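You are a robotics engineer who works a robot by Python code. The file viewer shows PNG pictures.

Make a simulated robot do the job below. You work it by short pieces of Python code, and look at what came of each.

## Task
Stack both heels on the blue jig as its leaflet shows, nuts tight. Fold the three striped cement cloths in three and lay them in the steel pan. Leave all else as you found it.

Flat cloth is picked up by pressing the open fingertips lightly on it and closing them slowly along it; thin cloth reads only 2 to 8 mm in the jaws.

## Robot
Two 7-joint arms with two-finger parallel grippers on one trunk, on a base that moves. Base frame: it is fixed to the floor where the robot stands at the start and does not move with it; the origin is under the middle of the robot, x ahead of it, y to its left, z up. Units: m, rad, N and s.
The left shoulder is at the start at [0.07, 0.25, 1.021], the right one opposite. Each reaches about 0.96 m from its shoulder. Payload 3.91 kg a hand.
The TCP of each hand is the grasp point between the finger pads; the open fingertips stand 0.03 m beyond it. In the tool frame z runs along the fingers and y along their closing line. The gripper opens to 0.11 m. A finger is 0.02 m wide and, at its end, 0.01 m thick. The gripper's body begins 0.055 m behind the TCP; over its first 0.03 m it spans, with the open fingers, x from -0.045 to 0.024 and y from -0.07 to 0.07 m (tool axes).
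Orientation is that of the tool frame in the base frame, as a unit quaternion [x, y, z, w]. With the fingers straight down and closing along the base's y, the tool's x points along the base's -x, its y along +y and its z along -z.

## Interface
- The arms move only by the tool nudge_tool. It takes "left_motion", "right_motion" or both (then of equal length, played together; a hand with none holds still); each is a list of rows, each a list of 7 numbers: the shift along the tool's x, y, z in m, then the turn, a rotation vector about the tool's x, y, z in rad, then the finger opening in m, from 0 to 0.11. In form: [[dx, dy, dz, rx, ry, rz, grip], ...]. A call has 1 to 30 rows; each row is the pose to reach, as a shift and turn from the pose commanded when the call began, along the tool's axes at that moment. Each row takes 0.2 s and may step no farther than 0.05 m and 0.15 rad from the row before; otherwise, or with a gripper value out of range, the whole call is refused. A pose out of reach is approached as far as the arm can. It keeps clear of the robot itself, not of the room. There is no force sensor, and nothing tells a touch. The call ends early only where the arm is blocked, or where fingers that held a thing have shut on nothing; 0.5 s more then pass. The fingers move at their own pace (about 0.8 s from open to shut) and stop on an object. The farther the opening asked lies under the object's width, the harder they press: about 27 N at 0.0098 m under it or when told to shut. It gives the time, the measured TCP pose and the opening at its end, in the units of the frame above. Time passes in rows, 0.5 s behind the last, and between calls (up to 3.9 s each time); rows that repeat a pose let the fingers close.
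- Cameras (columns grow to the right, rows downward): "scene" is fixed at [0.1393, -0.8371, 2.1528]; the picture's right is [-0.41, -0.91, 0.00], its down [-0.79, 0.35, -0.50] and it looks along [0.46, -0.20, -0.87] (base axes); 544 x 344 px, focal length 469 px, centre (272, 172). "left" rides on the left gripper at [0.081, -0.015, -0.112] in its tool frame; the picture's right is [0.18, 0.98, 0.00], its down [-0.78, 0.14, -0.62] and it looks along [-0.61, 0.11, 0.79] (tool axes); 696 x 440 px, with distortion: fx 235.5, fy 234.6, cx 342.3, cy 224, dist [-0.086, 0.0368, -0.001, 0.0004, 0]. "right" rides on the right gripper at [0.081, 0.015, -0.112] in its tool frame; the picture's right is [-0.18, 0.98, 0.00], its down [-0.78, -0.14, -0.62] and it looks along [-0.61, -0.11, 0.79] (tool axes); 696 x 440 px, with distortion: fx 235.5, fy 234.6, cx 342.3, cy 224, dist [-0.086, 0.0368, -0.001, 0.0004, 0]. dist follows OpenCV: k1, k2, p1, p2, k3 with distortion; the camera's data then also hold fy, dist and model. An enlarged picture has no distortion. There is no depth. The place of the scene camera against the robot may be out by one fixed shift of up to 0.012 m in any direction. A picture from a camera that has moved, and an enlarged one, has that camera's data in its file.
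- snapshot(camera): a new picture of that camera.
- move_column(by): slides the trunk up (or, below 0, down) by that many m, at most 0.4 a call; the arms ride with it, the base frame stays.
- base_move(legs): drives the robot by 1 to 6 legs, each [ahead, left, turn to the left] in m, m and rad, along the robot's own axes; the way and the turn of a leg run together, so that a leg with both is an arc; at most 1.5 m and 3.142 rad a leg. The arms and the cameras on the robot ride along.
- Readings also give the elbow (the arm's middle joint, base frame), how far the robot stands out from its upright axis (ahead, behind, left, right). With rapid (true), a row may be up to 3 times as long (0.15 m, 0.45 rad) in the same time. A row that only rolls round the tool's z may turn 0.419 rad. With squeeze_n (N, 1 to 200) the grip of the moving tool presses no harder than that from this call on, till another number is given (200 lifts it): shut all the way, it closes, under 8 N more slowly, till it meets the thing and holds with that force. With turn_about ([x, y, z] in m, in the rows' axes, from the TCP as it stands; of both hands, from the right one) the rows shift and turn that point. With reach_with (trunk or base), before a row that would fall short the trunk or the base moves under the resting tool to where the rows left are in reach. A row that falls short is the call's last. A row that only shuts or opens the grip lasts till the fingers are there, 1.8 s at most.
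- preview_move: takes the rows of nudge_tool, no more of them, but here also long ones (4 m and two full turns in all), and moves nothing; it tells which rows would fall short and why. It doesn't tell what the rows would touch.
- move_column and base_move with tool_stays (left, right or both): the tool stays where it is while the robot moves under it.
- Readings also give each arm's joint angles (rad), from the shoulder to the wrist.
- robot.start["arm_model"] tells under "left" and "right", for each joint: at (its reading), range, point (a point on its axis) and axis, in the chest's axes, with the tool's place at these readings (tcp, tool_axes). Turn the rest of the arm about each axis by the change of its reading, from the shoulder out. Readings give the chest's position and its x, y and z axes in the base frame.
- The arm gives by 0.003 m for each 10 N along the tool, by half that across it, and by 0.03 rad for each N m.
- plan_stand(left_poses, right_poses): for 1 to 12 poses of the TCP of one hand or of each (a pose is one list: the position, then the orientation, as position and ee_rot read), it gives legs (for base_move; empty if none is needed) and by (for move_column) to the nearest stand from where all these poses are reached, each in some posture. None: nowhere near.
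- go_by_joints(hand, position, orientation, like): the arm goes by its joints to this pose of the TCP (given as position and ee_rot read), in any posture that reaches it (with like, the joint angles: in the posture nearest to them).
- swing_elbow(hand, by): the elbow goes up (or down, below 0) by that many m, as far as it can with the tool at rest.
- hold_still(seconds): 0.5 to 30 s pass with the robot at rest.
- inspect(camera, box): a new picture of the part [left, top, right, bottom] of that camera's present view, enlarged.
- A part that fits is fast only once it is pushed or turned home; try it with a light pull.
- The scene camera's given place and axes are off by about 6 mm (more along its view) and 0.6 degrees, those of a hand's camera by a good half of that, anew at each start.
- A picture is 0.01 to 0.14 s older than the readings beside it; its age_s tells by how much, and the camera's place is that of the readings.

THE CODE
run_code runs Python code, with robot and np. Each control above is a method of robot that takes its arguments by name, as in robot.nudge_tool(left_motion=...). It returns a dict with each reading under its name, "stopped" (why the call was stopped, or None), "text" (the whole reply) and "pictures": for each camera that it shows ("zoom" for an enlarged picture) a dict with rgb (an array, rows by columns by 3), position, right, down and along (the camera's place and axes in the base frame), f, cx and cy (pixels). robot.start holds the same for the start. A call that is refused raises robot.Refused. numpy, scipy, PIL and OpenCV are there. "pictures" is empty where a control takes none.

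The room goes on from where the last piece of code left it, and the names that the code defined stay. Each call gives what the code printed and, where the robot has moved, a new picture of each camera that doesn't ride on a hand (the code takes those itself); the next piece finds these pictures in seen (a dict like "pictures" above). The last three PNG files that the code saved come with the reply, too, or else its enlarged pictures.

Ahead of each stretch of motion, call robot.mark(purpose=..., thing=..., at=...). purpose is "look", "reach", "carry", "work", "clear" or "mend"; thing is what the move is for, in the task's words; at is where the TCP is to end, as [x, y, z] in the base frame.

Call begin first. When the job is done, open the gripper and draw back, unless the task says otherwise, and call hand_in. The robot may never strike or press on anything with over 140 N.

Request:
begin()

```text
The code runs in /workdir/runs/start0.
time_s: 0.0
left_position: [0.4921, -0.0831, 0.9708]
left_ee_rot: [0.001, 1.0, 0.004, 0.002]
left_width: 0.11
left_joint angles: [1.696, 0.115, -1.342, 1.649, -1.429, 1.808, -1.578]
left_elbow: [0.466, 0.277, 1.076]
right_position: [0.078, -0.5639, 0.9108]
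right_ee_rot: [0.003, 1.0, 0.002, -0.003]
right_width: 0.11
right_joint angles: [1.806, 0.403, 1.299, 2.384, 1.292, 1.531, 0.337]
right_elbow: [0.419, -0.424, 1.1099]
trunk travel left (down, up): [-0.456, 0.484]
robot x, y, heading: [0.0003, -0.0023, 0.003]
stands out: [0.55, 0.29, 0.34, 0.64]
chest position: [0.0033, -0.0016, 1.0205]
chest axes: [[1.0, 0.0, -0.0035], [0.0, 1.0, 0.0016], [0.0035, -0.0016, 1.0]]
at 0 s; pictures: scene
```

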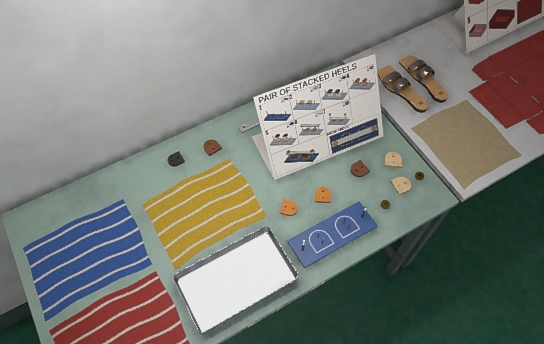

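```python
import cv2, json
from PIL import Image
def save(p,name,scale=1):
    im=p['rgb']
    if scale!=1: im=cv2.resize(im,None,fx=scale,fy=scale,interpolation=cv2.INTER_CUBIC)
    Image.fromarray(im).save(name)
print(robot.start.keys())
print(robot.start['arm_model'])
s=robot.start['pictures']['scene']
print({k:v for k,v in s.items() if k!='rgb'})
z=robot.inspect(camera='scene',box=[245,45,395,185])['pictures']['zoom']; save(z,'a.png'); print(z['rgb'].shape,{k:v for k,v in z.items() if k!='rgb'})
z=robot.inspect(camera='scene',box=[270,140,440,275])['pictures']['zoom']; save(z,'b.png')
z=robot.inspect(camera='scene',box=[150,100,290,190])['pictures']['zoom']; save(z,'c.png')
```

```text
dict_keys(['stopped', 'text', 'time_s', 'left_position', 'left_ee_rot', 'left_width', 'left_joint angles', 'left_elbow', 'right_position', 'right_ee_rot', 'right_width', 'right_joint angles', 'right_elbow', 'trunk travel left (down, up)', 'robot x, y, heading', 'stands out', 'chest position', 'chest axes', 'pictures', 'arm_model'])
{'left': {'at': [1.69698, 0.11537, -1.34216, 1.64986, -1.42977, 1.80764, -1.57865], 'range': [[-1.15192, 2.96706], [-0.40143, 2.56563], [-2.56563, 2.56563], [0.03491, 2.51327], [-2.86234, 2.86234], [-2.00713, 2.00713], [-3.00197, 3.00197]], 'point': [[0.0665, 0.176, 0.0003], [0.0665, 0.2516, 0.0002], [0.1847, 0.2655, 0.0156], [0.4621, 0.2784, 0.0563], [0.4823, 0.164, 0.0864], [0.4833, -0.0809, 0.1443], [0.4839, -0.0806, 0.0893]], 'axis': [[0.0, -1.0, 0.0016], [-0.1293, 0.0016, 0.9916], [-0.985, -0.1153, -0.1283], [0.1518, -0.2267, -0.962], [-0.0038, 0.9732, -0.23], [0.9999, 0.0064, 0.0102], [-0.0102, -0.0049, 0.9999]], 'slides': [False, False, False, False, False, False, False], 'tcp': [0.4852, -0.08, -0.0457], 'tool_axes': [[-0.9999, 0.0014, -0.0102], [0.0014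, 1.0, 0.0049], [0.0102, 0.0049, -0.9999]]}, 'right': {'at': [1.80589, 0.40247, 1.29783, 2.38412, 1.29067, 1.53153, 0.33632], 'range': [[-1.15192, 2.96706], [-0.40143, 2.56563], [-2.56563, 2.56563], [0.03491, 2.51327], [-2.86234, 2.86234], [-2.00713, 2.00713], [-3.00197, 3.00197]], 'point': [[0.0665, -0.1728, 0.0008], [0.0665, -0.2484, 0.001], [0.1738, -0.2953, 0.0271], [0.4155, -0.4226, 0.0916], [0.3096, -0.4793, 0.0926], [0.0718, -0.5608, 0.0829], [0.0717, -0.5609, 0.0279]], 'axis': [[0.0, -1.0, 0.0016], [0.2362, -0.0016, -0.9717], [0.894, -0.3914, 0.218], [0.1249, -0.2496, -0.9603], [-0.9452, -0.3241, -0.0386], [0.3244, -0.9459, 0.0002], [-0.0005, -0.0004, -1.0]], 'slides': [False, False, False, False, False, False, False], 'tcp': [0.0717, -0.5609, -0.1071], 'tool_axes': [[-1.0, 0.006, 0.0005], [0.006, 1.0, -0.0004], [-0.0005, -0.0004, -1.0]]}}
{'position': array([ 0.1393, -0.8371,  2.1528]), 'right': array([-0.4084, -0.9128,  0.    ]), 'down': array([-0.7903,  0.3535, -0.5005]), 'along': array([ 0.4569, -0.2044, -0.8657]), 'f': 469.2, 'cx': 272.0, 'cy': 172.0, 'age_s': 0.087}
(344, 544, 3) {'position': array([ 0.1393, -0.8371,  2.1528]), 'right': array([-0.4084, -0.9128,  0.    ]), 'down': array([-0.7903,  0.3535, -0.5005]), 'along': array([ 0.4569, -0.2044, -0.8657]), 'f': 1153.0, 'cx': 154.1, 'cy': 312.1, 'age_s': 0.087}
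at 0 s; pictures: a.png, b.png, c.png
```

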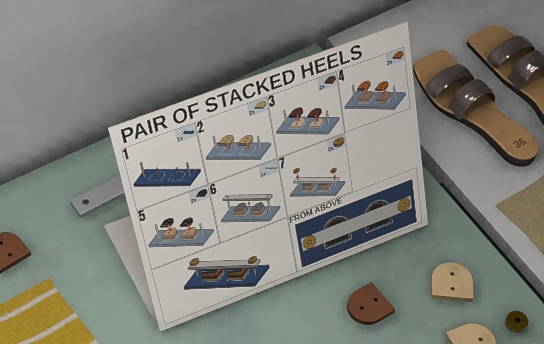

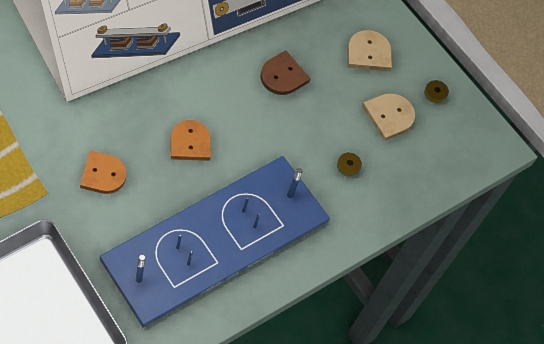

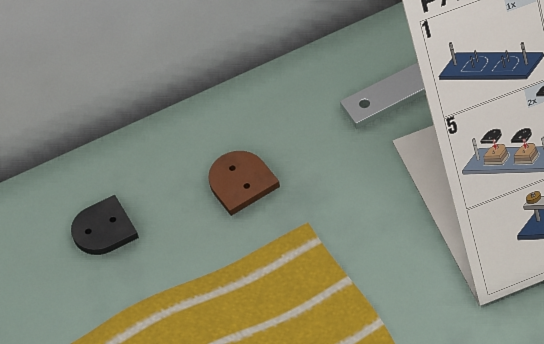

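```python
def zoom(box,name,cam='scene',scale=2):
    z=robot.inspect(camera=cam,box=box)['pictures']['zoom']; save(z,name,scale); return z
zoom([255,75,325,130],'a.png');
zoom([310,60,385,115],'b.png');
zoom([262,108,342,178],'c.png');
```

```text
at 0 s; pictures: a.png, b.png, c.png
```

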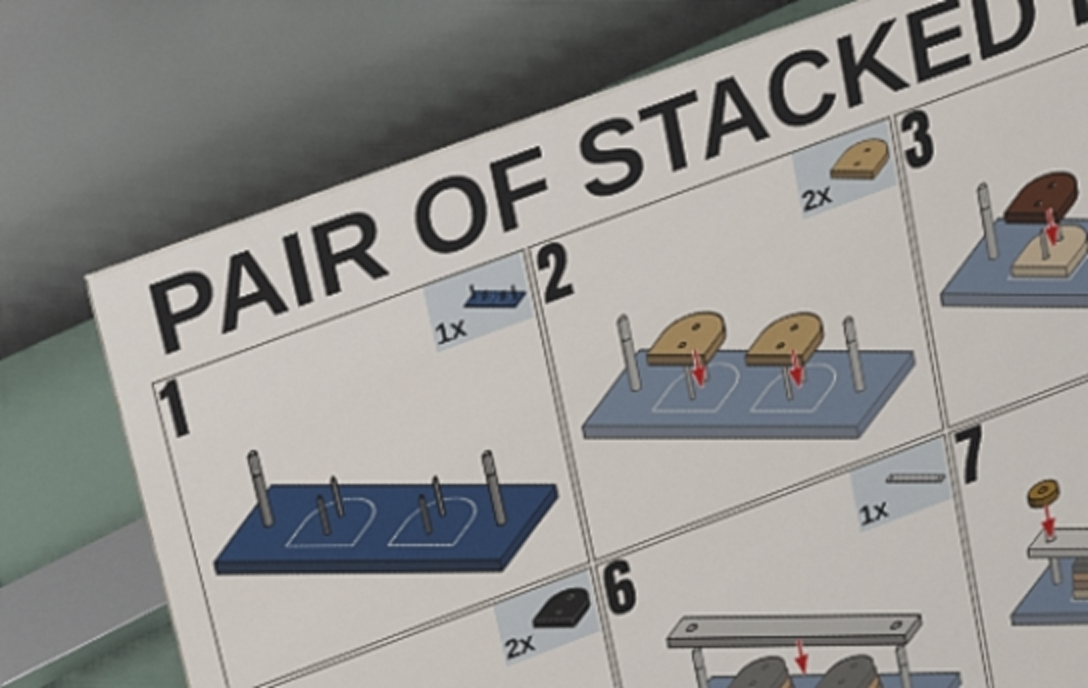

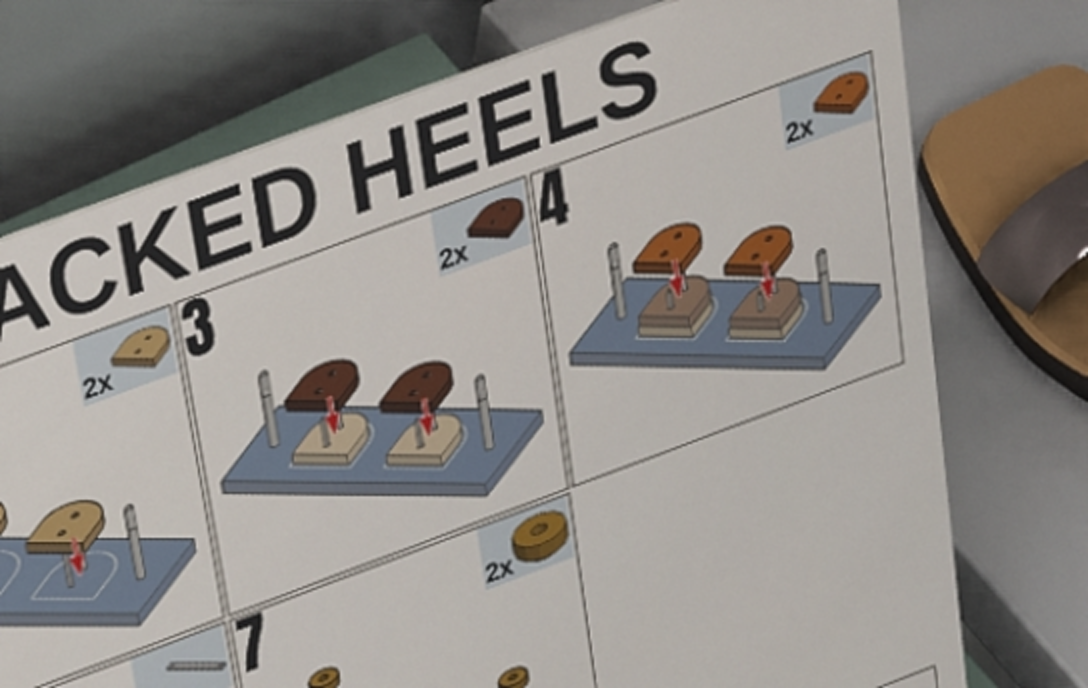

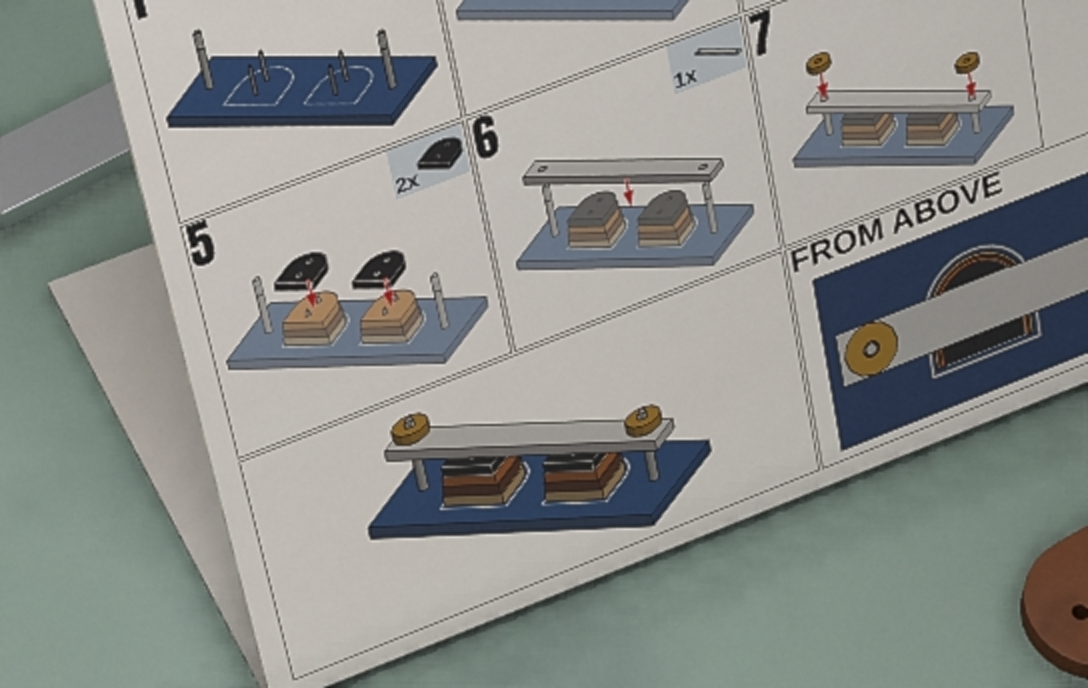

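```python
zoom([315,100,390,160],'a.png');
for c,n in (('left','b.png'),('right','c.png')):
    p=robot.snapshot(camera=c)['pictures'][c]; save(p,n,1.5); print({k:v for k,v in p.items() if k!='rgb'})
```

```text
{'position': array([ 0.4109, -0.0985,  1.0821]), 'right': array([-0.1761,  0.9843,  0.0088]), 'down': array([0.7745, 0.1331, 0.6185]), 'along': array([ 0.6076,  0.1157, -0.7858]), 'f': 235.5, 'cx': 342.3, 'cy': 224.0, 'fy': 234.6, 'dist': array([-0.086 ,  0.0368, -0.001 ,  0.0004,  0.    ]), 'model': 'radial', 'age_s': 0.096}
{'position': array([-0.0025, -0.5493,  1.0238]), 'right': array([0.1849, 0.9827, 0.0022]), 'down': array([ 0.7798, -0.1481,  0.6082]), 'along': array([ 0.598 , -0.1108, -0.7938]), 'f': 235.5, 'cx': 342.3, 'cy': 224.0, 'fy': 234.6, 'dist': array([-0.086 ,  0.0368, -0.001 ,  0.0004,  0.    ]), 'model': 'radial', 'age_s': 0.066}
at 0 s; pictures: a.png, b.png, c.png
```

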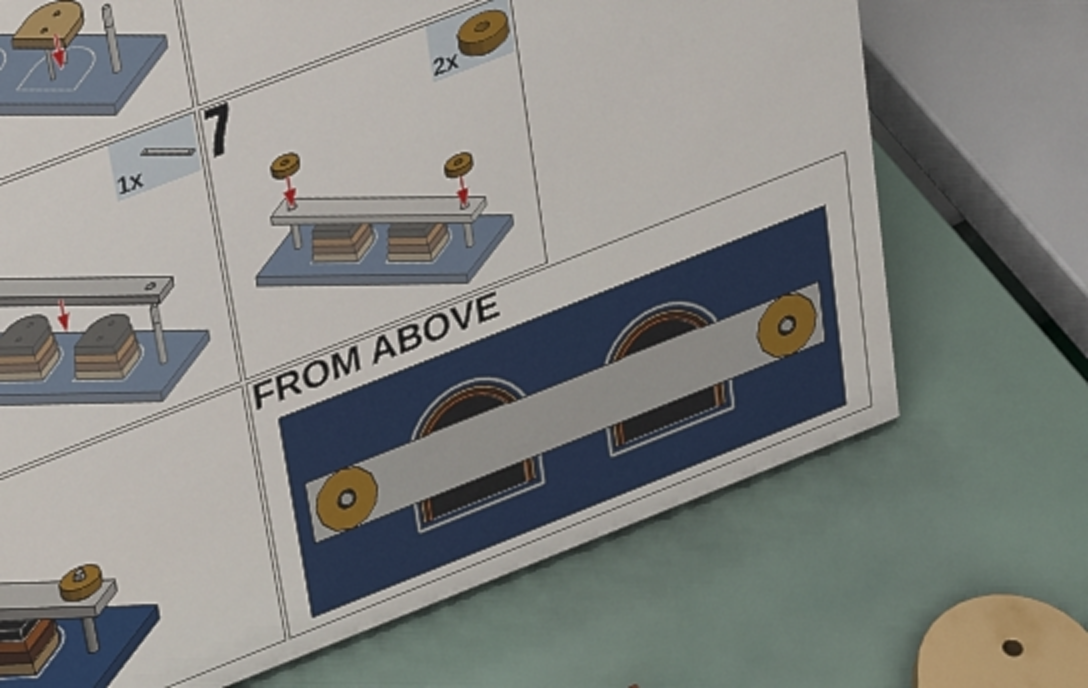

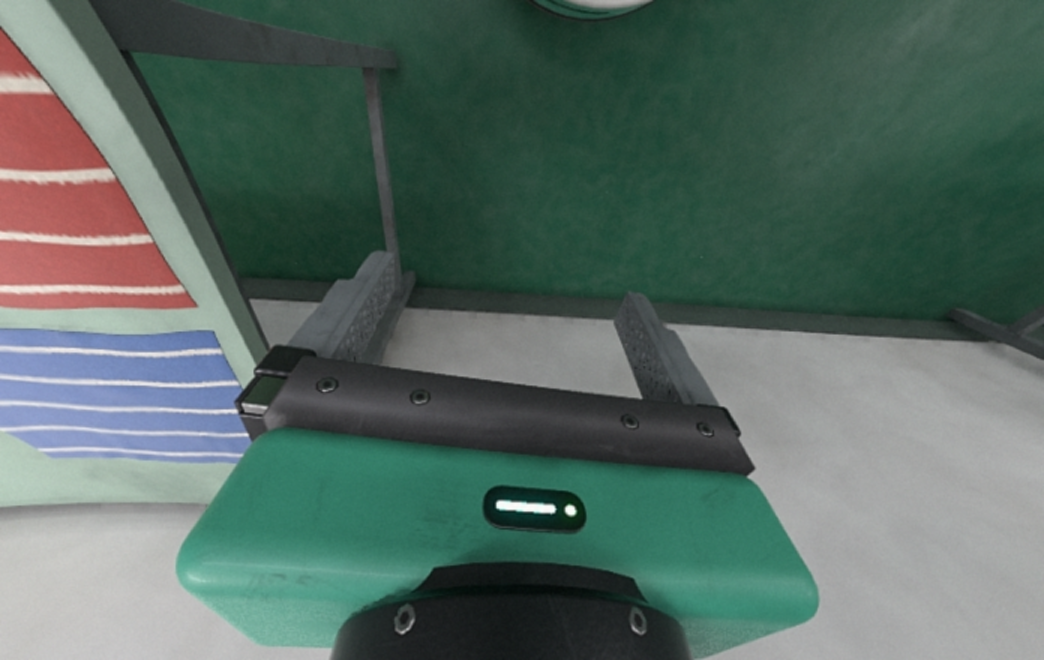

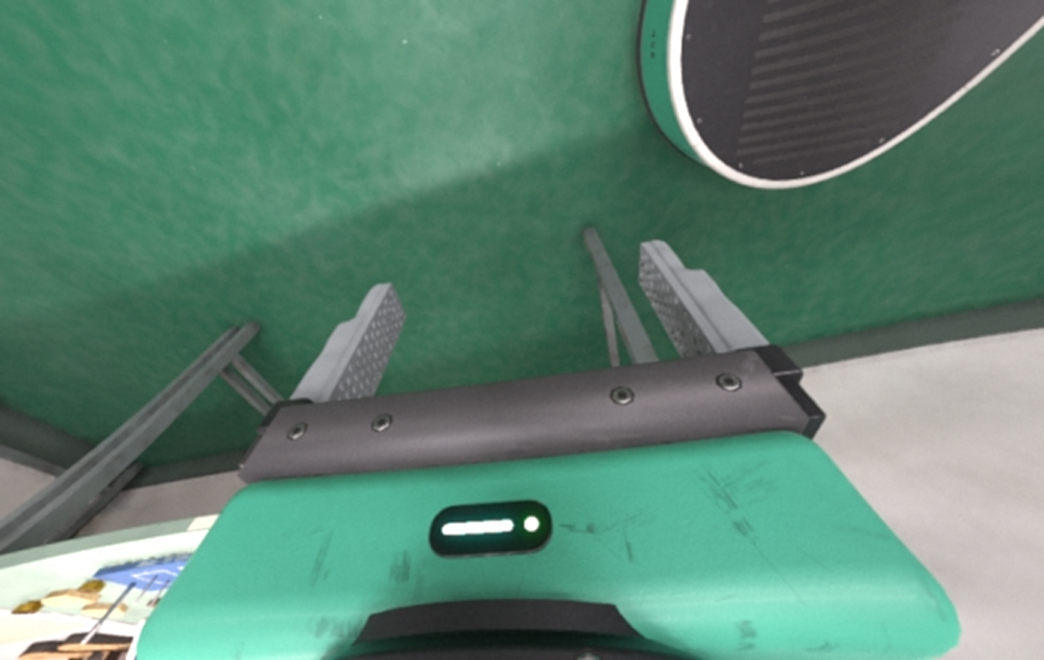

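```python
from scipy.spatial.transform import Rotation as Rot
np.set_printoptions(precision=4,suppress=True,linewidth=160)
def ray(p,u,v):
    if 'dist' in p and p.get('dist') is not None:
        K=np.array([[p['f'],0,p['cx']],[0,p.get('fy',p['f']),p['cy']],[0,0,1]])
        xy=cv2.undistortPointsIter(np.array([[[u,v]]],float),K,np.array(p['dist'],float),None,None,(3,100,1e-10))[0,0]
    else: xy=np.array([(u-p['cx'])/p['f'],(v-p['cy'])/p.get('fy',p['f'])])
    d=xy[0]*np.array(p['right'])+xy[1]*np.array(p['down'])+np.array(p['along'])
    return np.array(p['position'],float),d/np.linalg.norm(d)
def onz(p,u,v,z):
    o,d=ray(p,u,v); return o+d*(z-o[2])/d[2]
def proj(p,X):
    X=np.atleast_2d(X)-np.array(p['position'])
    c=np.stack([X@np.array(p['right']),X@np.array(p['down']),X@np.array(p['along'])],1)
    x=c[:,0]/c[:,2];y=c[:,1]/c[:,2]
    if p.get('dist') is not None:
        k1,k2,p1,p2,k3=p['dist'];r2=x*x+y*y;k=1+k1*r2+k2*r2*r2+k3*r2**3
        x,y=x*k+2*p1*x*y+p2*(r2+2*x*x),y*k+p1*(r2+2*y*y)+2*p2*x*y
    return np.stack([p['cx']+p['f']*x,p['cy']+p.get('fy',p['f'])*y],1)
def tri(rays):
    A=np.zeros((3,3));b=np.zeros(3)
    for o,d in rays:
        M=np.eye(3)-np.outer(d,d);A+=M;b+=M@o
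    X=np.linalg.solve(A,b)
    return X,[np.linalg.norm(np.cross(X-o,d)) for o,d in rays]
zl=zoom([0,160,200,330],'a.png','left')
zs=zoom([0,190,200,344],'b.png')
zr=zoom([0,340,160,440],'c.png','right')
print({k:v for k,v in zl.items() if k!='rgb'},zl['rgb'].shape)
```

```text
{'position': array([ 0.4109, -0.0985,  1.0821]), 'right': array([-0.1761,  0.9843,  0.0088]), 'down': array([0.7745, 0.1331, 0.6185]), 'along': array([ 0.6076,  0.1157, -0.7858]), 'f': 577.5, 'cx': 953.4, 'cy': 165.0, 'age_s': 0.096} (441, 696, 3)
at 0 s; pictures: a.png, b.png, c.png
```

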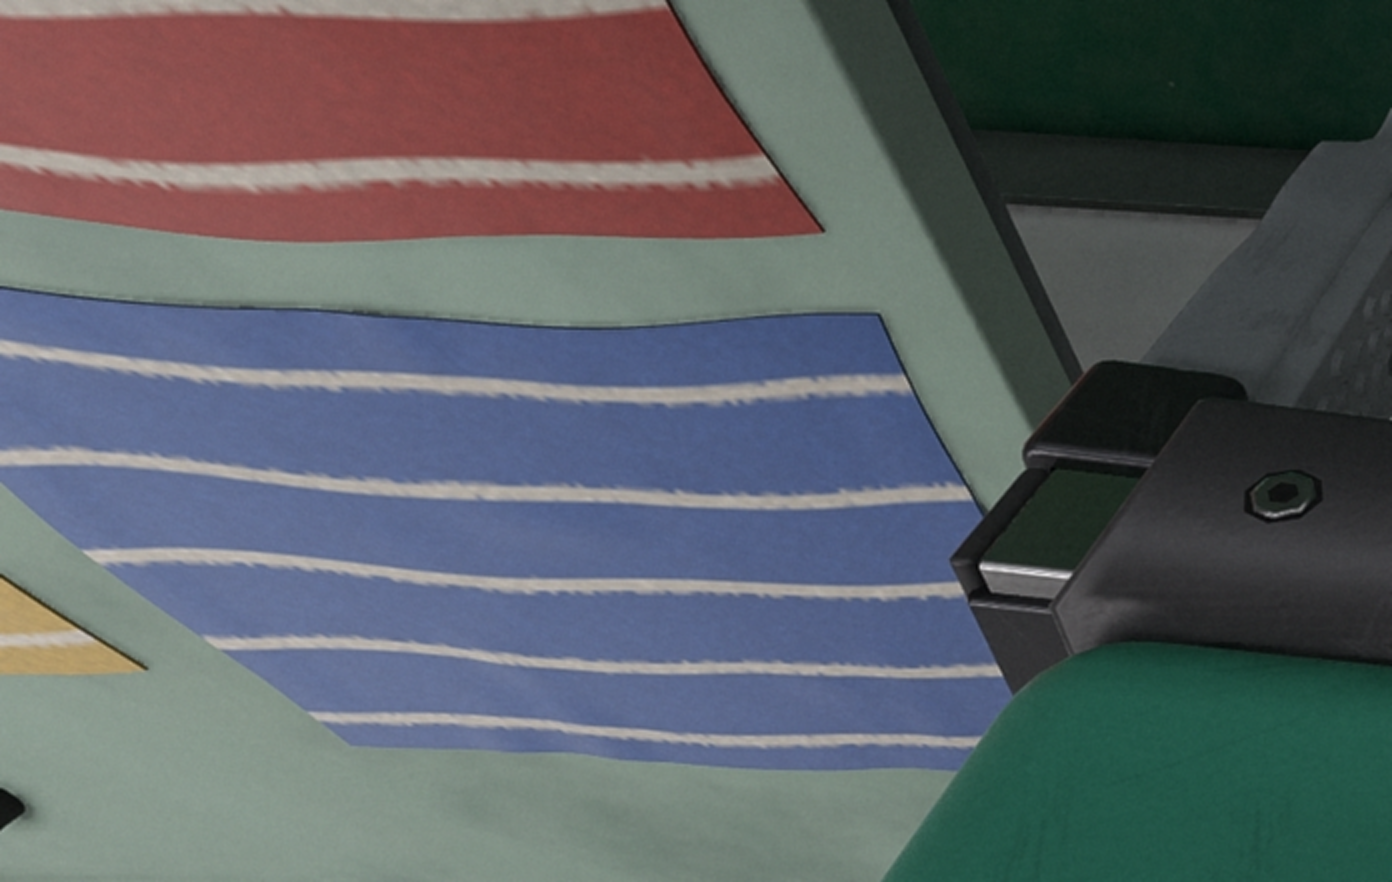

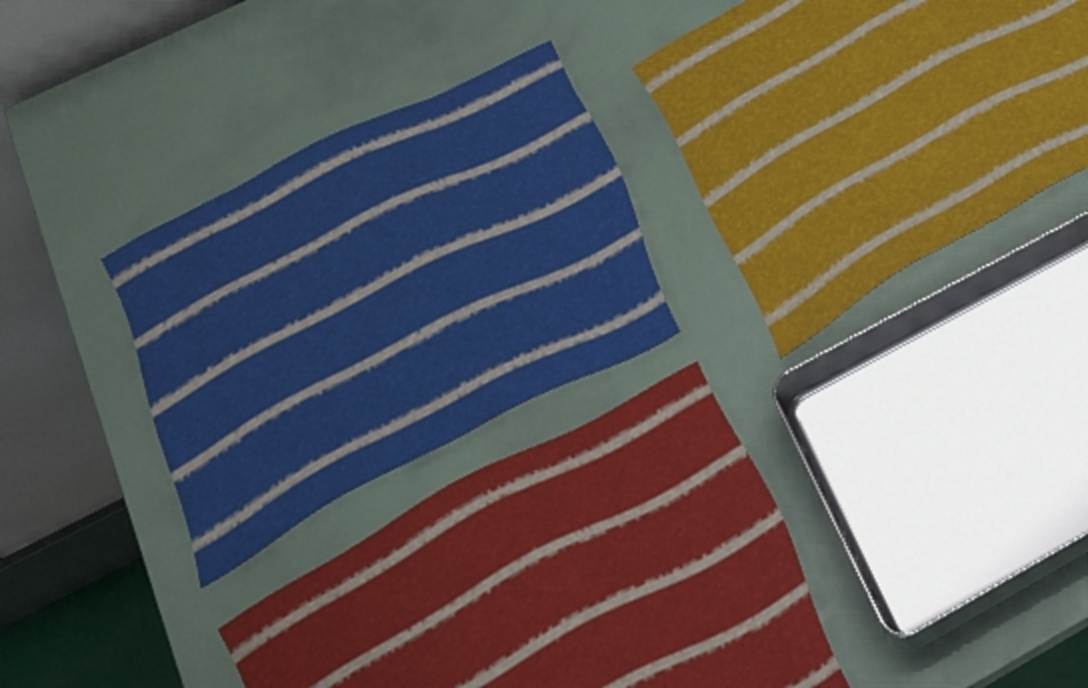

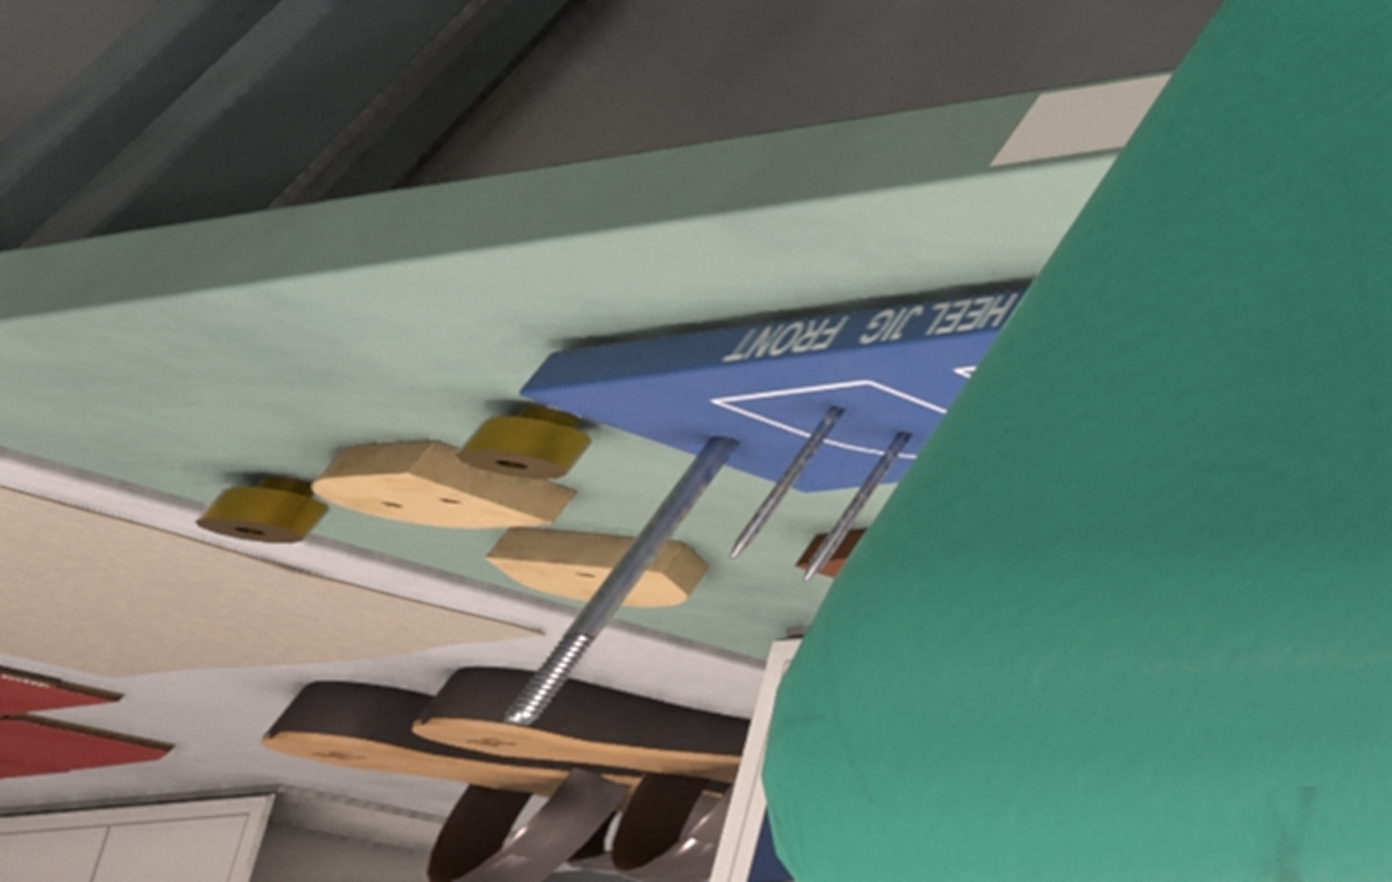

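```python
def R2(p,U,V,s=2): return ray(p,(U+.5)/s-.5,(V+.5)/s-.5)
for a,b in [((824,232),(219,629)),((881,314),(201,587)),((352,745),(553,41)),((148,668),(634,68))]:
    print(tri([R2(zl,*a),R2(zs,*b)]))
zj=zoom([280,190,390,275],'a.png')
zn=zoom([340,140,440,215],'b.png')
zr2=zoom([10,365,130,430],'c.png','right')
```

```text
(array([ 0.6471, -0.377 ,  0.7937]), [np.float64(0.003717973259898179), np.float64(0.0037179732598983475)])
(array([ 0.6772, -0.3715,  0.7939]), [np.float64(0.003352710385527471), np.float64(0.003352710385527496)])
(array([ 0.9641, -0.6762,  0.7947]), [np.float64(0.00421953839238015), np.float64(0.004219538392380273)])
(array([ 0.9194, -0.724 ,  0.7933]), [np.float64(0.0037277662481013272), np.float64(0.0037277662481013884)])
at 0 s; pictures: a.png, b.png, c.png
```

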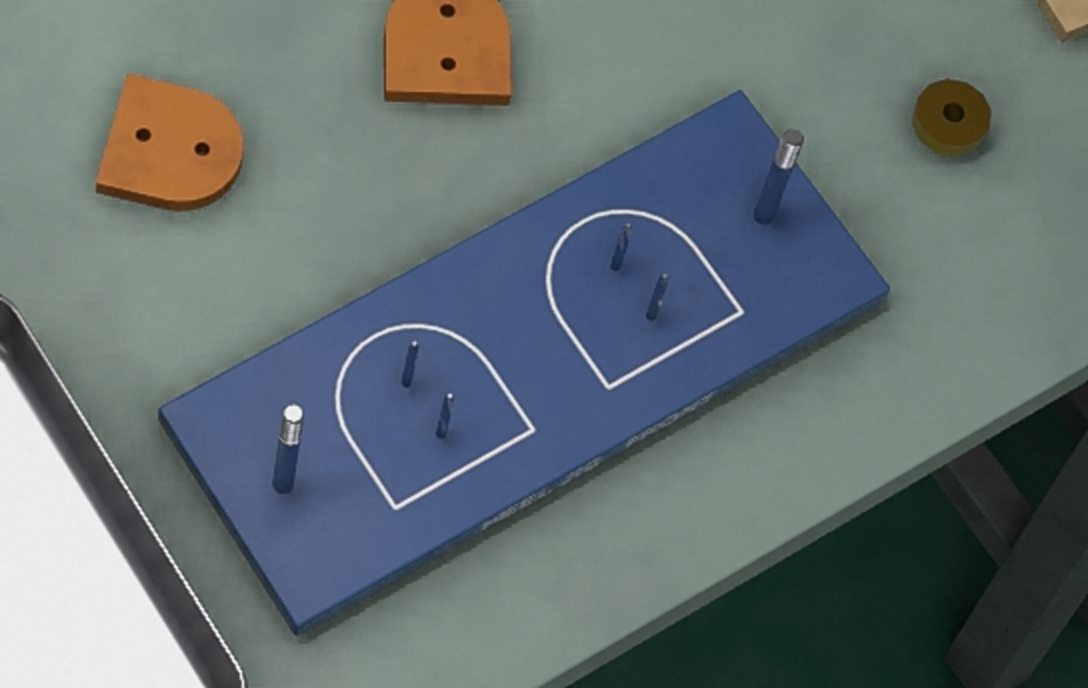

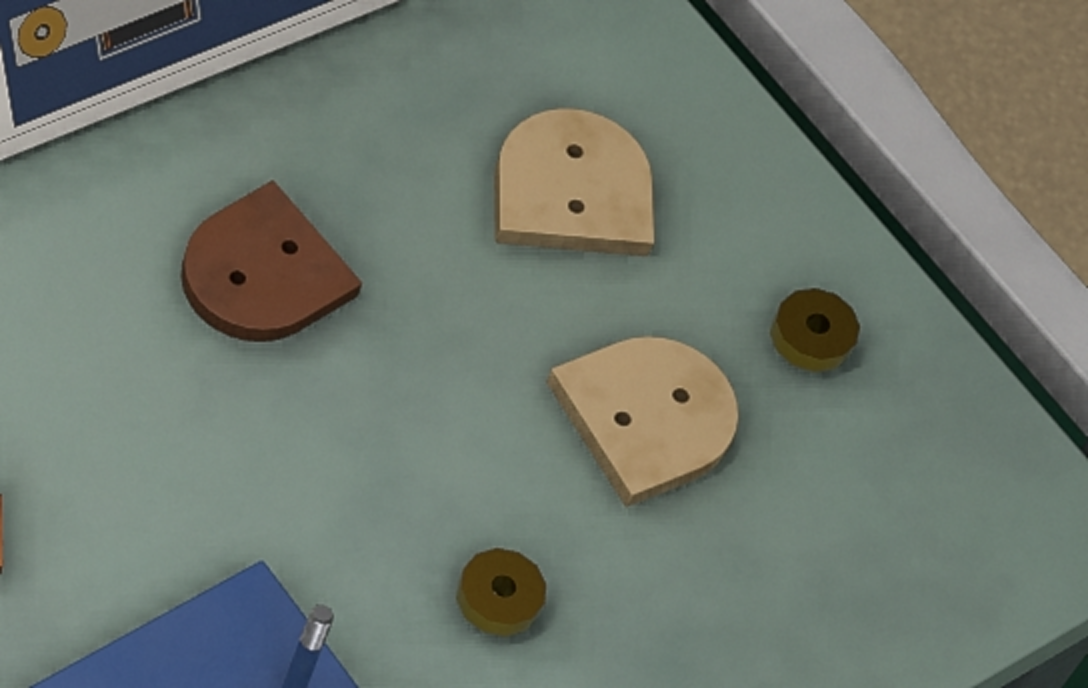

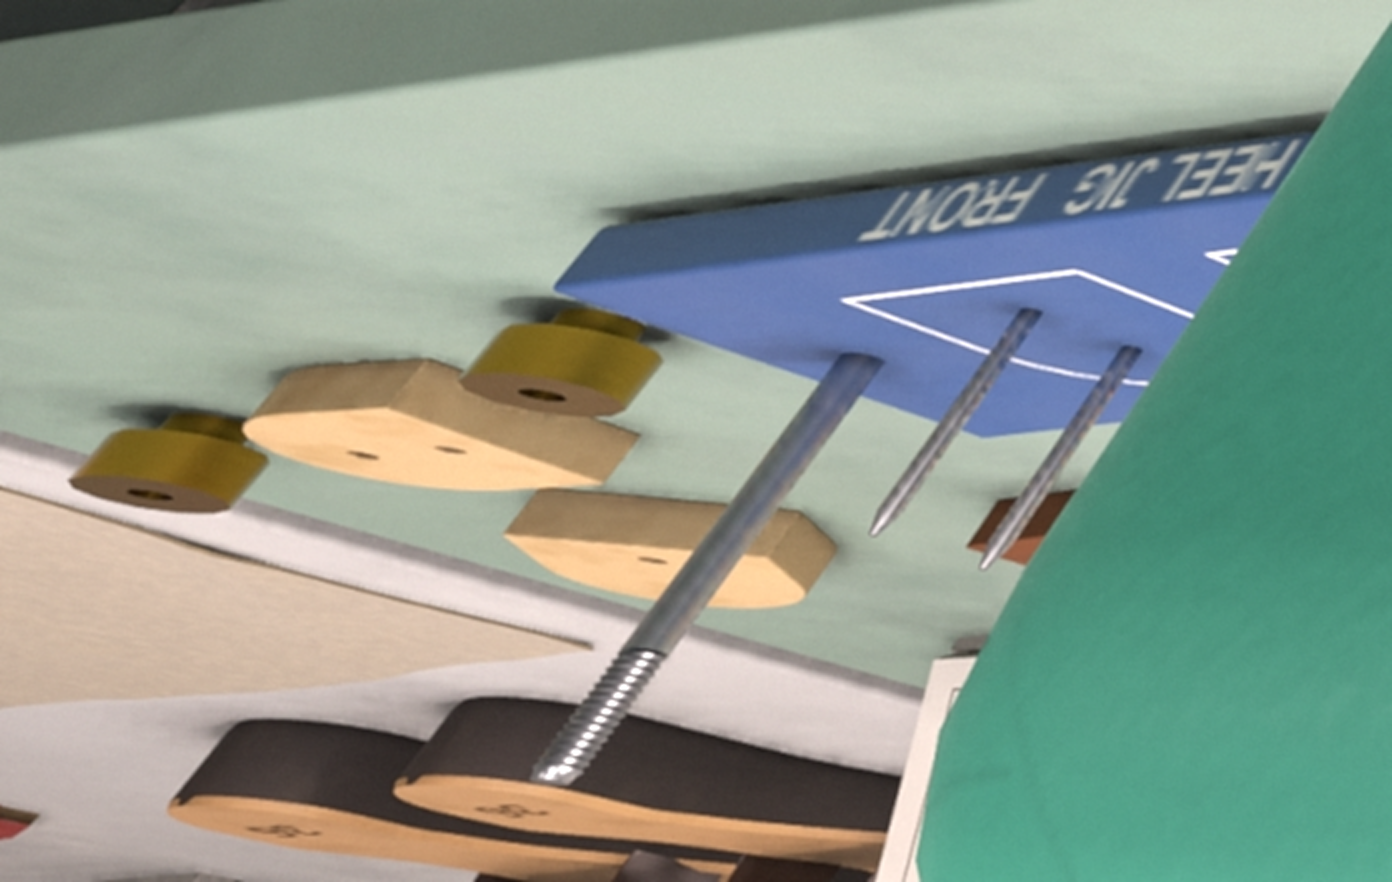

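```python
for n,a,b in [('jig FR top',(556,290),(889,290)),('outline FR',(843,300),(742,312)),('outline FL',(1078,270),(609,387)),('pin1 tip',(876,533),(664,275)),('pin1 base',(1029,313),(652,316)),('pin2 tip',(983,567),(628,226)),('pin2 base',(1130,349),(616,267)),('stud base',(860,360),(764,216)),('stud top',(553,777),(793,136)),('jig BR',(985,437),(740,90))]:
    X,e=tri([R2(zr2,*a),R2(zj,*b)]);print(n,X,round(e[0],4))
for n,a,b in [('nut1',(541,395),(504,586)),('nut2',(150,493),(818,323)),('beige h1',(451,450),(622,418)),('beige h2',(363,455),(681,395)),('beige c top',(602,484),(552,368)),('beige c bot',(638,436),(549,381))]:
    X,e=tri([R2(zr2,*a),R2(zn,*b)]);print(n,X,round(e[0],4))
S=robot.start['pictures']['scene']
ZT=0.79
for n,uv in dict(tFR=(459,202),tBR=(362,53),tBL=(1,214),tL=(42,343),tF=(203,343),pan1=(174,275),pan2=(269,227),pan3=(299,280),pan4=(203,335),leafFL=(276,179),leafFR=(384,142),leafBL=(252,136),bar=(241,128),black=(176,159),brown=(212,148),or1=(289,208),or2=(323,195),brown2=(360,169),be1=(393,160),be2=(401,185),y1=(142,205),y2=(229,159),y3=(266,217),y4=(175,269),b1=(23,247),b2=(124,199),b3=(152,264),b4=(46,321),r1=(50,330),r2=(156,271),r3=(189,343)).items():
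    print(n,onz(S,*uv,ZT))
# ortho view
def ortho(p,x0,x1,y0,y1,z,res=0.001):
    xs=np.arange(x1,x0,-res);ys=np.arange(y1,y0,-res)
    Y,X=np.meshgrid(ys,xs)
    uv=proj(p,np.stack([X.ravel(),Y.ravel(),np.full(X.size,z)],1)).astype(np.float32)
    return cv2.remap(p['rgb'],uv[:,0].reshape(X.shape),uv[:,1].reshape(X.shape),cv2.INTER_CUBIC)
def grid(im,x1,y1,res,step=0.1):
    im=im.copy();H,W=im.shape[:2]
    for k in range(int(np.ceil((x1-H*res)/step)),int(np.floor(x1/step))+1):
        r=int(round((x1-k*step)/res));cv2.line(im,(0,r),(W,r),(255,255,0),1);cv2.putText(im,'%.2f'%(k*step),(2,r-2),0,0.4,(255,255,0),1)
    for k in range(int(np.ceil((y1-W*res)/step)),int(np.floor(y1/step))+1):
        c=int(round((y1-k*step)/res));cv2.line(im,(c,0),(c,H),(255,255,0),1);cv2.putText(im,'%.2f'%(k*step),(c+2,12),0,0.4,(255,255,0),1)
    return im
Image.fromarray(grid(ortho(S,0.3,1.25,-1.8,-0.25,ZT,0.00125),1.25,-0.25,0.00125)).save('a.png')
```

```text
jig FR top [ 0.5365 -1.3754  0.8104] 0.0024
outline FR [ 0.5511 -1.3195  0.8111] 0.0026
outline FL [ 0.5453 -1.2583  0.8111] 0.0021
pin1 tip [ 0.5647 -1.2868  0.8485] 0.0025
pin1 base [ 0.5639 -1.2871  0.8114] 0.0023
pin2 tip [ 0.5878 -1.2842  0.8485] 0.0025
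pin2 base [ 0.5875 -1.2845  0.8111] 0.0024
stud base [ 0.5828 -1.3471  0.8109] 0.0026
stud top [ 0.5838 -1.3471  0.8797] 0.0029
jig BR [ 0.6344 -1.366   0.8098] 0.0028
nut1 [ 0.5911 -1.4378  0.8101] 0.0031
nut2 [ 0.6354 -1.5963  0.8086] 0.0039
beige h1 [ 0.6326 -1.5129  0.8052] 0.0035
beige h2 [ 0.632  -1.5371  0.8051] 0.0035
beige c top [ 0.6603 -1.5009  0.8052] 0.0035
beige c bot [ 0.6601 -1.5017  0.7956] 0.0032
tFR [ 0.5091 -1.6654  0.79  ]
tBR [ 1.2074 -1.7025  0.79  ]
tBL [ 1.0703 -0.3066  0.79  ]
tL [ 0.6192 -0.3536  0.79  ]
tF [ 0.437  -0.7608  0.79  ]
pan1 [ 0.6544 -0.7479  0.79  ]
pan2 [ 0.6802 -1.0688  0.79  ]
pan3 [ 0.4887 -1.081   0.79  ]
pan4 [ 0.4571 -0.7681  0.79  ]
leafFL [ 0.8286 -1.16    0.79  ]
leafFR [ 0.8094 -1.5643  0.79  ]
leafBL [ 1.0205 -1.1544  0.79  ]
bar [ 1.0681 -1.1321  0.79  ]
black [ 1.039 -0.881  0.79 ]
brown [ 1.0308 -1.0087  0.79  ]
or1 [ 0.7143 -1.1542  0.79  ]
or2 [ 0.7115 -1.2754  0.79  ]
brown2 [ 0.7482 -1.4341  0.79  ]
be1 [ 0.7334 -1.5543  0.79  ]
be2 [ 0.6393 -1.5275  0.79  ]
y1 [ 0.9175 -0.7261  0.79  ]
y2 [ 0.9652 -1.0459  0.79  ]
y3 [ 0.7155 -1.074   0.79  ]
y4 [ 0.6708 -0.7564  0.79  ]
b1 [ 0.928  -0.3522  0.79  ]
b2 [ 0.9624 -0.6789  0.79  ]
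b3 [ 0.7139 -0.698   0.79  ]
b4 [ 0.6748 -0.3749  0.79  ]
r1 [ 0.6453 -0.3805  0.79  ]
r2 [ 0.6881 -0.7026  0.79  ]
r3 [ 0.4528 -0.7254  0.79  ]
at 0 s; pictures: a.png
```

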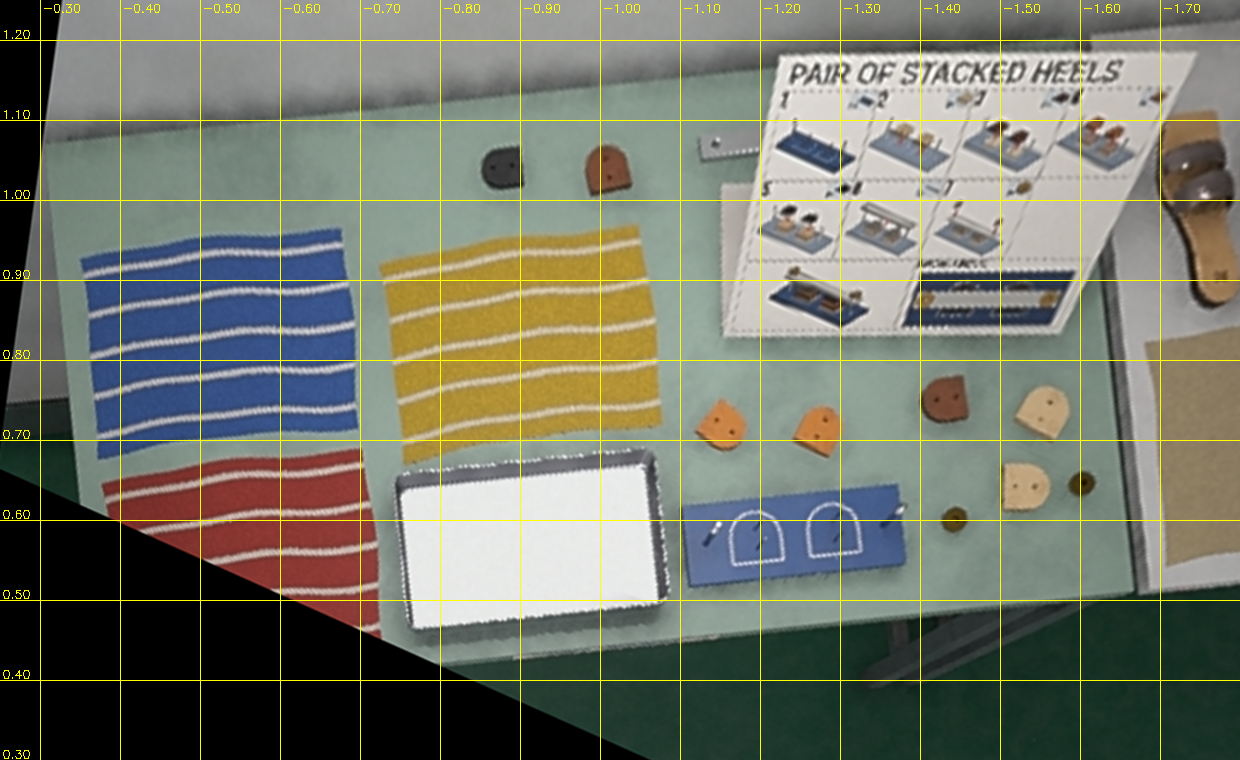

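```python
pr=robot.snapshot(camera='right')['pictures']['right']; pl=robot.snapshot(camera='left')['pictures']['left']
for z in (0.1,0.2,0.3):
    print(z,[onz(pr,u/1.5,v/1.5,z)[:2] for u,v in [(640,40),(680,140),(770,188),(900,150),(1040,25)]], [onz(pl,u/1.5,v/1.5,z)[:2] for u,v in [(535,2),(595,18),(650,2)]])
print('left leg',[onz(pl,u/1.5,v/1.5,0)[:2] for u,v in [(397,62),(412,280)]])
print('right leg',[onz(pr,u/1.5,v/1.5,0)[:2] for u,v in [(255,325),(135,475),(590,230)]])
zp=zoom([165,215,310,344],'a.png')
zl2=zoom([230,80,310,190],'b.png')
zl3=zoom([330,30,420,160],'c.png')
```

```text
0.1 [array([-0.0159, -0.2794]), array([ 0.1901, -0.1819]), array([0.3432, 0.0609]), array([0.3096, 0.3466]), array([0.1419, 0.4539])] [array([ 0.2887, -0.0663]), array([0.2903, 0.0648]), array([0.2458, 0.1701])]
0.2 [array([-0.0145, -0.3086]), array([ 0.1693, -0.2217]), array([ 0.3058, -0.0051]), array([0.2758, 0.2496]), array([0.1263, 0.3453])] [array([ 0.3012, -0.0696]), array([0.3025, 0.0481]), array([0.2626, 0.1427])]
0.3 [array([-0.013 , -0.3378]), array([ 0.1484, -0.2614]), array([ 0.2683, -0.0712]), array([0.2421, 0.1526]), array([0.1106, 0.2367])] [array([ 0.3136, -0.0729]), array([0.3148, 0.0315]), array([0.2794, 0.1154])]
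left leg [array([ 0.4432, -0.3766]), array([ 1.0624, -0.3313])]
right leg [array([ 0.5408, -1.6219]), array([ 1.3458, -2.9648]), array([ 0.4173, -0.3929])]
at 0 s; pictures: a.png, b.png, c.png
```

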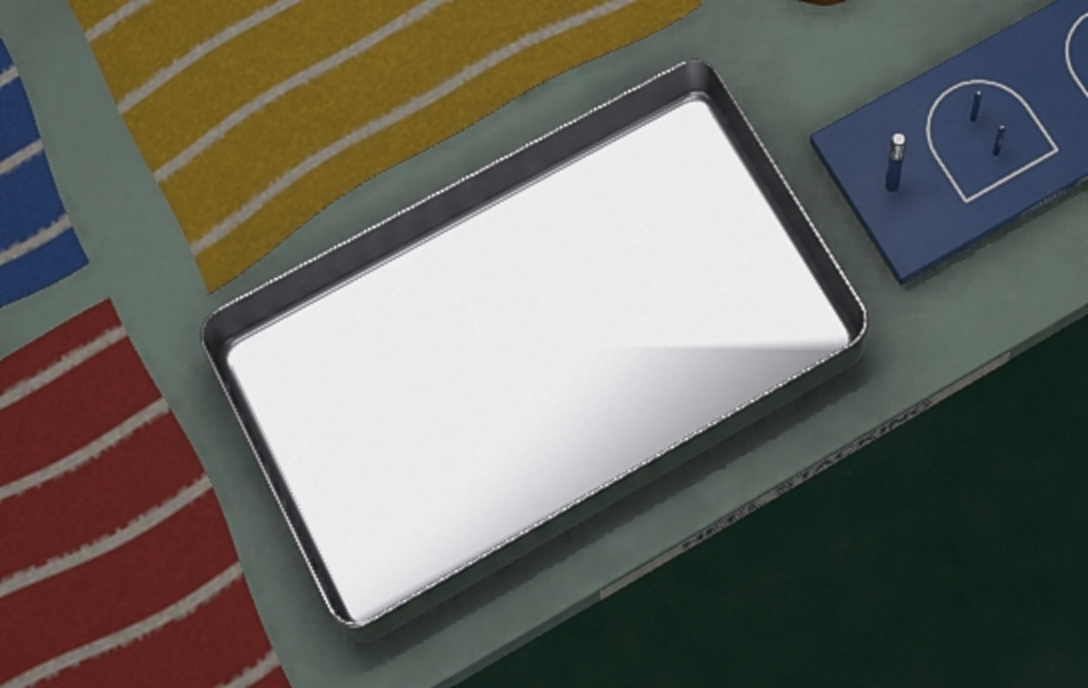

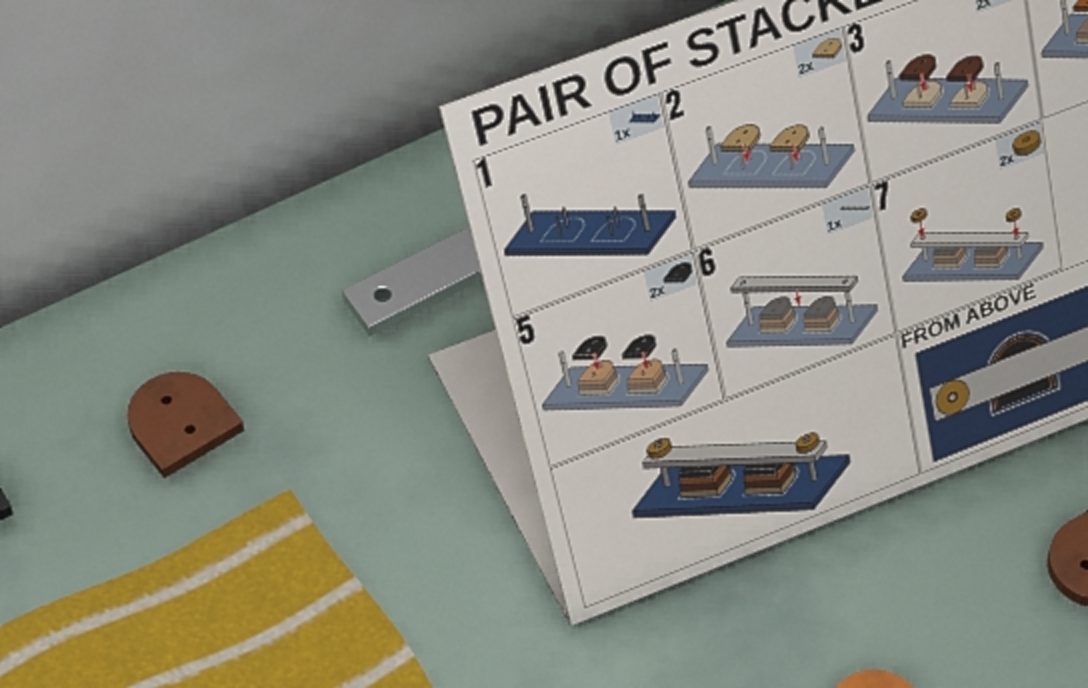

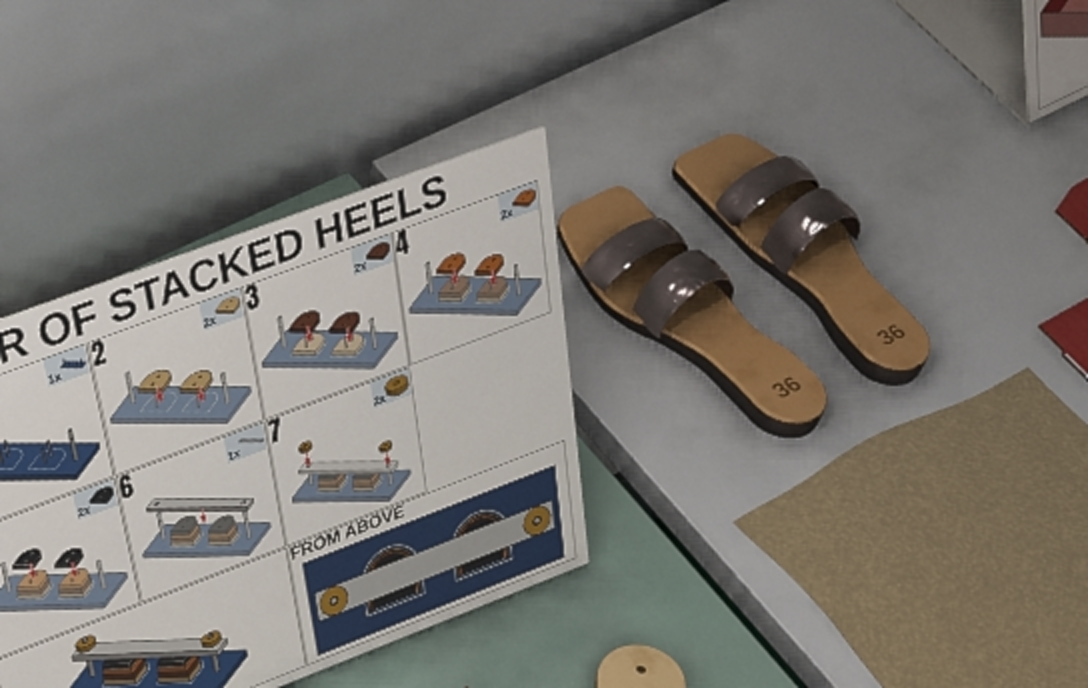

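```python
ZT=0.795
def O2(p,U,V,z,s=2): return onz(p,(U+.5)/s-.5,(V+.5)/s-.5,z)
BL=O2(zl2,571,622,ZT+.002);BK=O2(zl2,429,355,ZT+.002);BR=O2(zl3,588,563,ZT+.002);print(BL,BK,BR)
for z in (1.0,1.02,1.04,1.06,1.08):
    a=O2(zl2,441,105,z);b=O2(zl3,545,128,z);print(z,a,b,np.linalg.norm(a-b),np.linalg.norm(BL-BR))
print('bar',O2(zl2,343,290,ZT+.008),O2(zl2,370,328,ZT+.008),O2(zl2,382,294,ZT+.008),O2(zl2,470,231,ZT+.008),O2(zl2,479,272,ZT+.008))
for z in (0.825,0.835,0.845):
    print('rim',z,[O2(zp,*uv,z)[:2] for uv in [(195,322),(702,53),(875,330),(345,637)]])
print('floor',[O2(zp,*uv,ZT+.002)[:2] for uv in [(222,349),(702,94)]])
print('edge',O2(zp,600,590,ZT),O2(zp,1010,352,ZT),O2(zl3,350,173,ZT),O2(zl2,0,326,ZT))
def qdown(yaw,pitch=0):
    return (Rot.from_euler('z',yaw)*Rot.from_euler('y',-pitch)*Rot.from_quat([0,1,0,0]))
def pose(p,R): return list(map(float,p))+list(map(float,R.as_quat()))
L=[pose([1.02,-1.0,0.82],qdown(0.1)),pose([0.57,-1.19,0.9],qdown(0.1)),pose([1.06,-1.15,0.82],qdown(0.1))]
Rr=[pose([0.73,-1.55,0.82],qdown(0.1)),pose([0.57,-1.29,0.9],qdown(0.1))]
print(robot.plan_stand(left_poses=L,right_poses=Rr)['text'])
print(robot.plan_stand(left_poses=L[:2],right_poses=Rr)['text'])
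```

```text
[ 0.8262 -1.1524  0.797 ] [ 1.014  -1.1501  0.797 ] [ 0.8278 -1.5705  0.797 ]
1.0 [ 1.0198 -1.1674  1.    ] [ 1.0208 -1.6065  1.    ] 0.4391028720533346 0.4181212246663096
1.02 [ 1.0045 -1.1616  1.02  ] [ 1.0055 -1.5931  1.02  ] 0.4314848485964758 0.4181212246663096
1.04 [ 0.9892 -1.1559  1.04  ] [ 0.9902 -1.5798  1.04  ] 0.4238668251396172 0.4181212246663096
1.06 [ 0.9739 -1.1502  1.06  ] [ 0.9749 -1.5664  1.06  ] 0.4162488016827582 0.4181212246663096
1.08 [ 0.9587 -1.1444  1.08  ] [ 0.9596 -1.5531  1.08  ] 0.4086307782258999 0.4181212246663096
bar [ 1.0706 -1.1217  0.803 ] [ 1.0404 -1.1257  0.803 ] [ 1.0591 -1.1407  0.803 ] [ 1.0793 -1.2032  0.803 ] [ 1.0508 -1.1965  0.803 ]
rim 0.825 [array([ 0.6427, -0.7446]), array([ 0.6753, -1.0602]), array([ 0.4877, -1.0801]), array([ 0.4538, -0.7632])]
rim 0.835 [array([ 0.6389, -0.7453]), array([ 0.6712, -1.0585]), array([ 0.4851, -1.0783]), array([ 0.4514, -0.7638])]
rim 0.845 [array([ 0.6351, -0.746 ]), array([ 0.6672, -1.0568]), array([ 0.4825, -1.0764]), array([ 0.449 , -0.7644])]
floor [array([ 0.6326, -0.7515]), array([ 0.6629, -1.0544])]
edge [ 0.4285 -0.8923  0.795 ] [ 0.4539 -1.1483  0.795 ] [ 1.1971 -1.5908  0.795 ] [ 1.1319 -0.9381  0.795 ]
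legs: [[0.375, -1.05, 0.0], [0.0, 0.0, -0.524]]
by: 0.2
legs: [[0.375, -0.9, 0.0], [0.0, 0.0, -0.524]]
by: 0.1
at 0 s; pictures: scene
```

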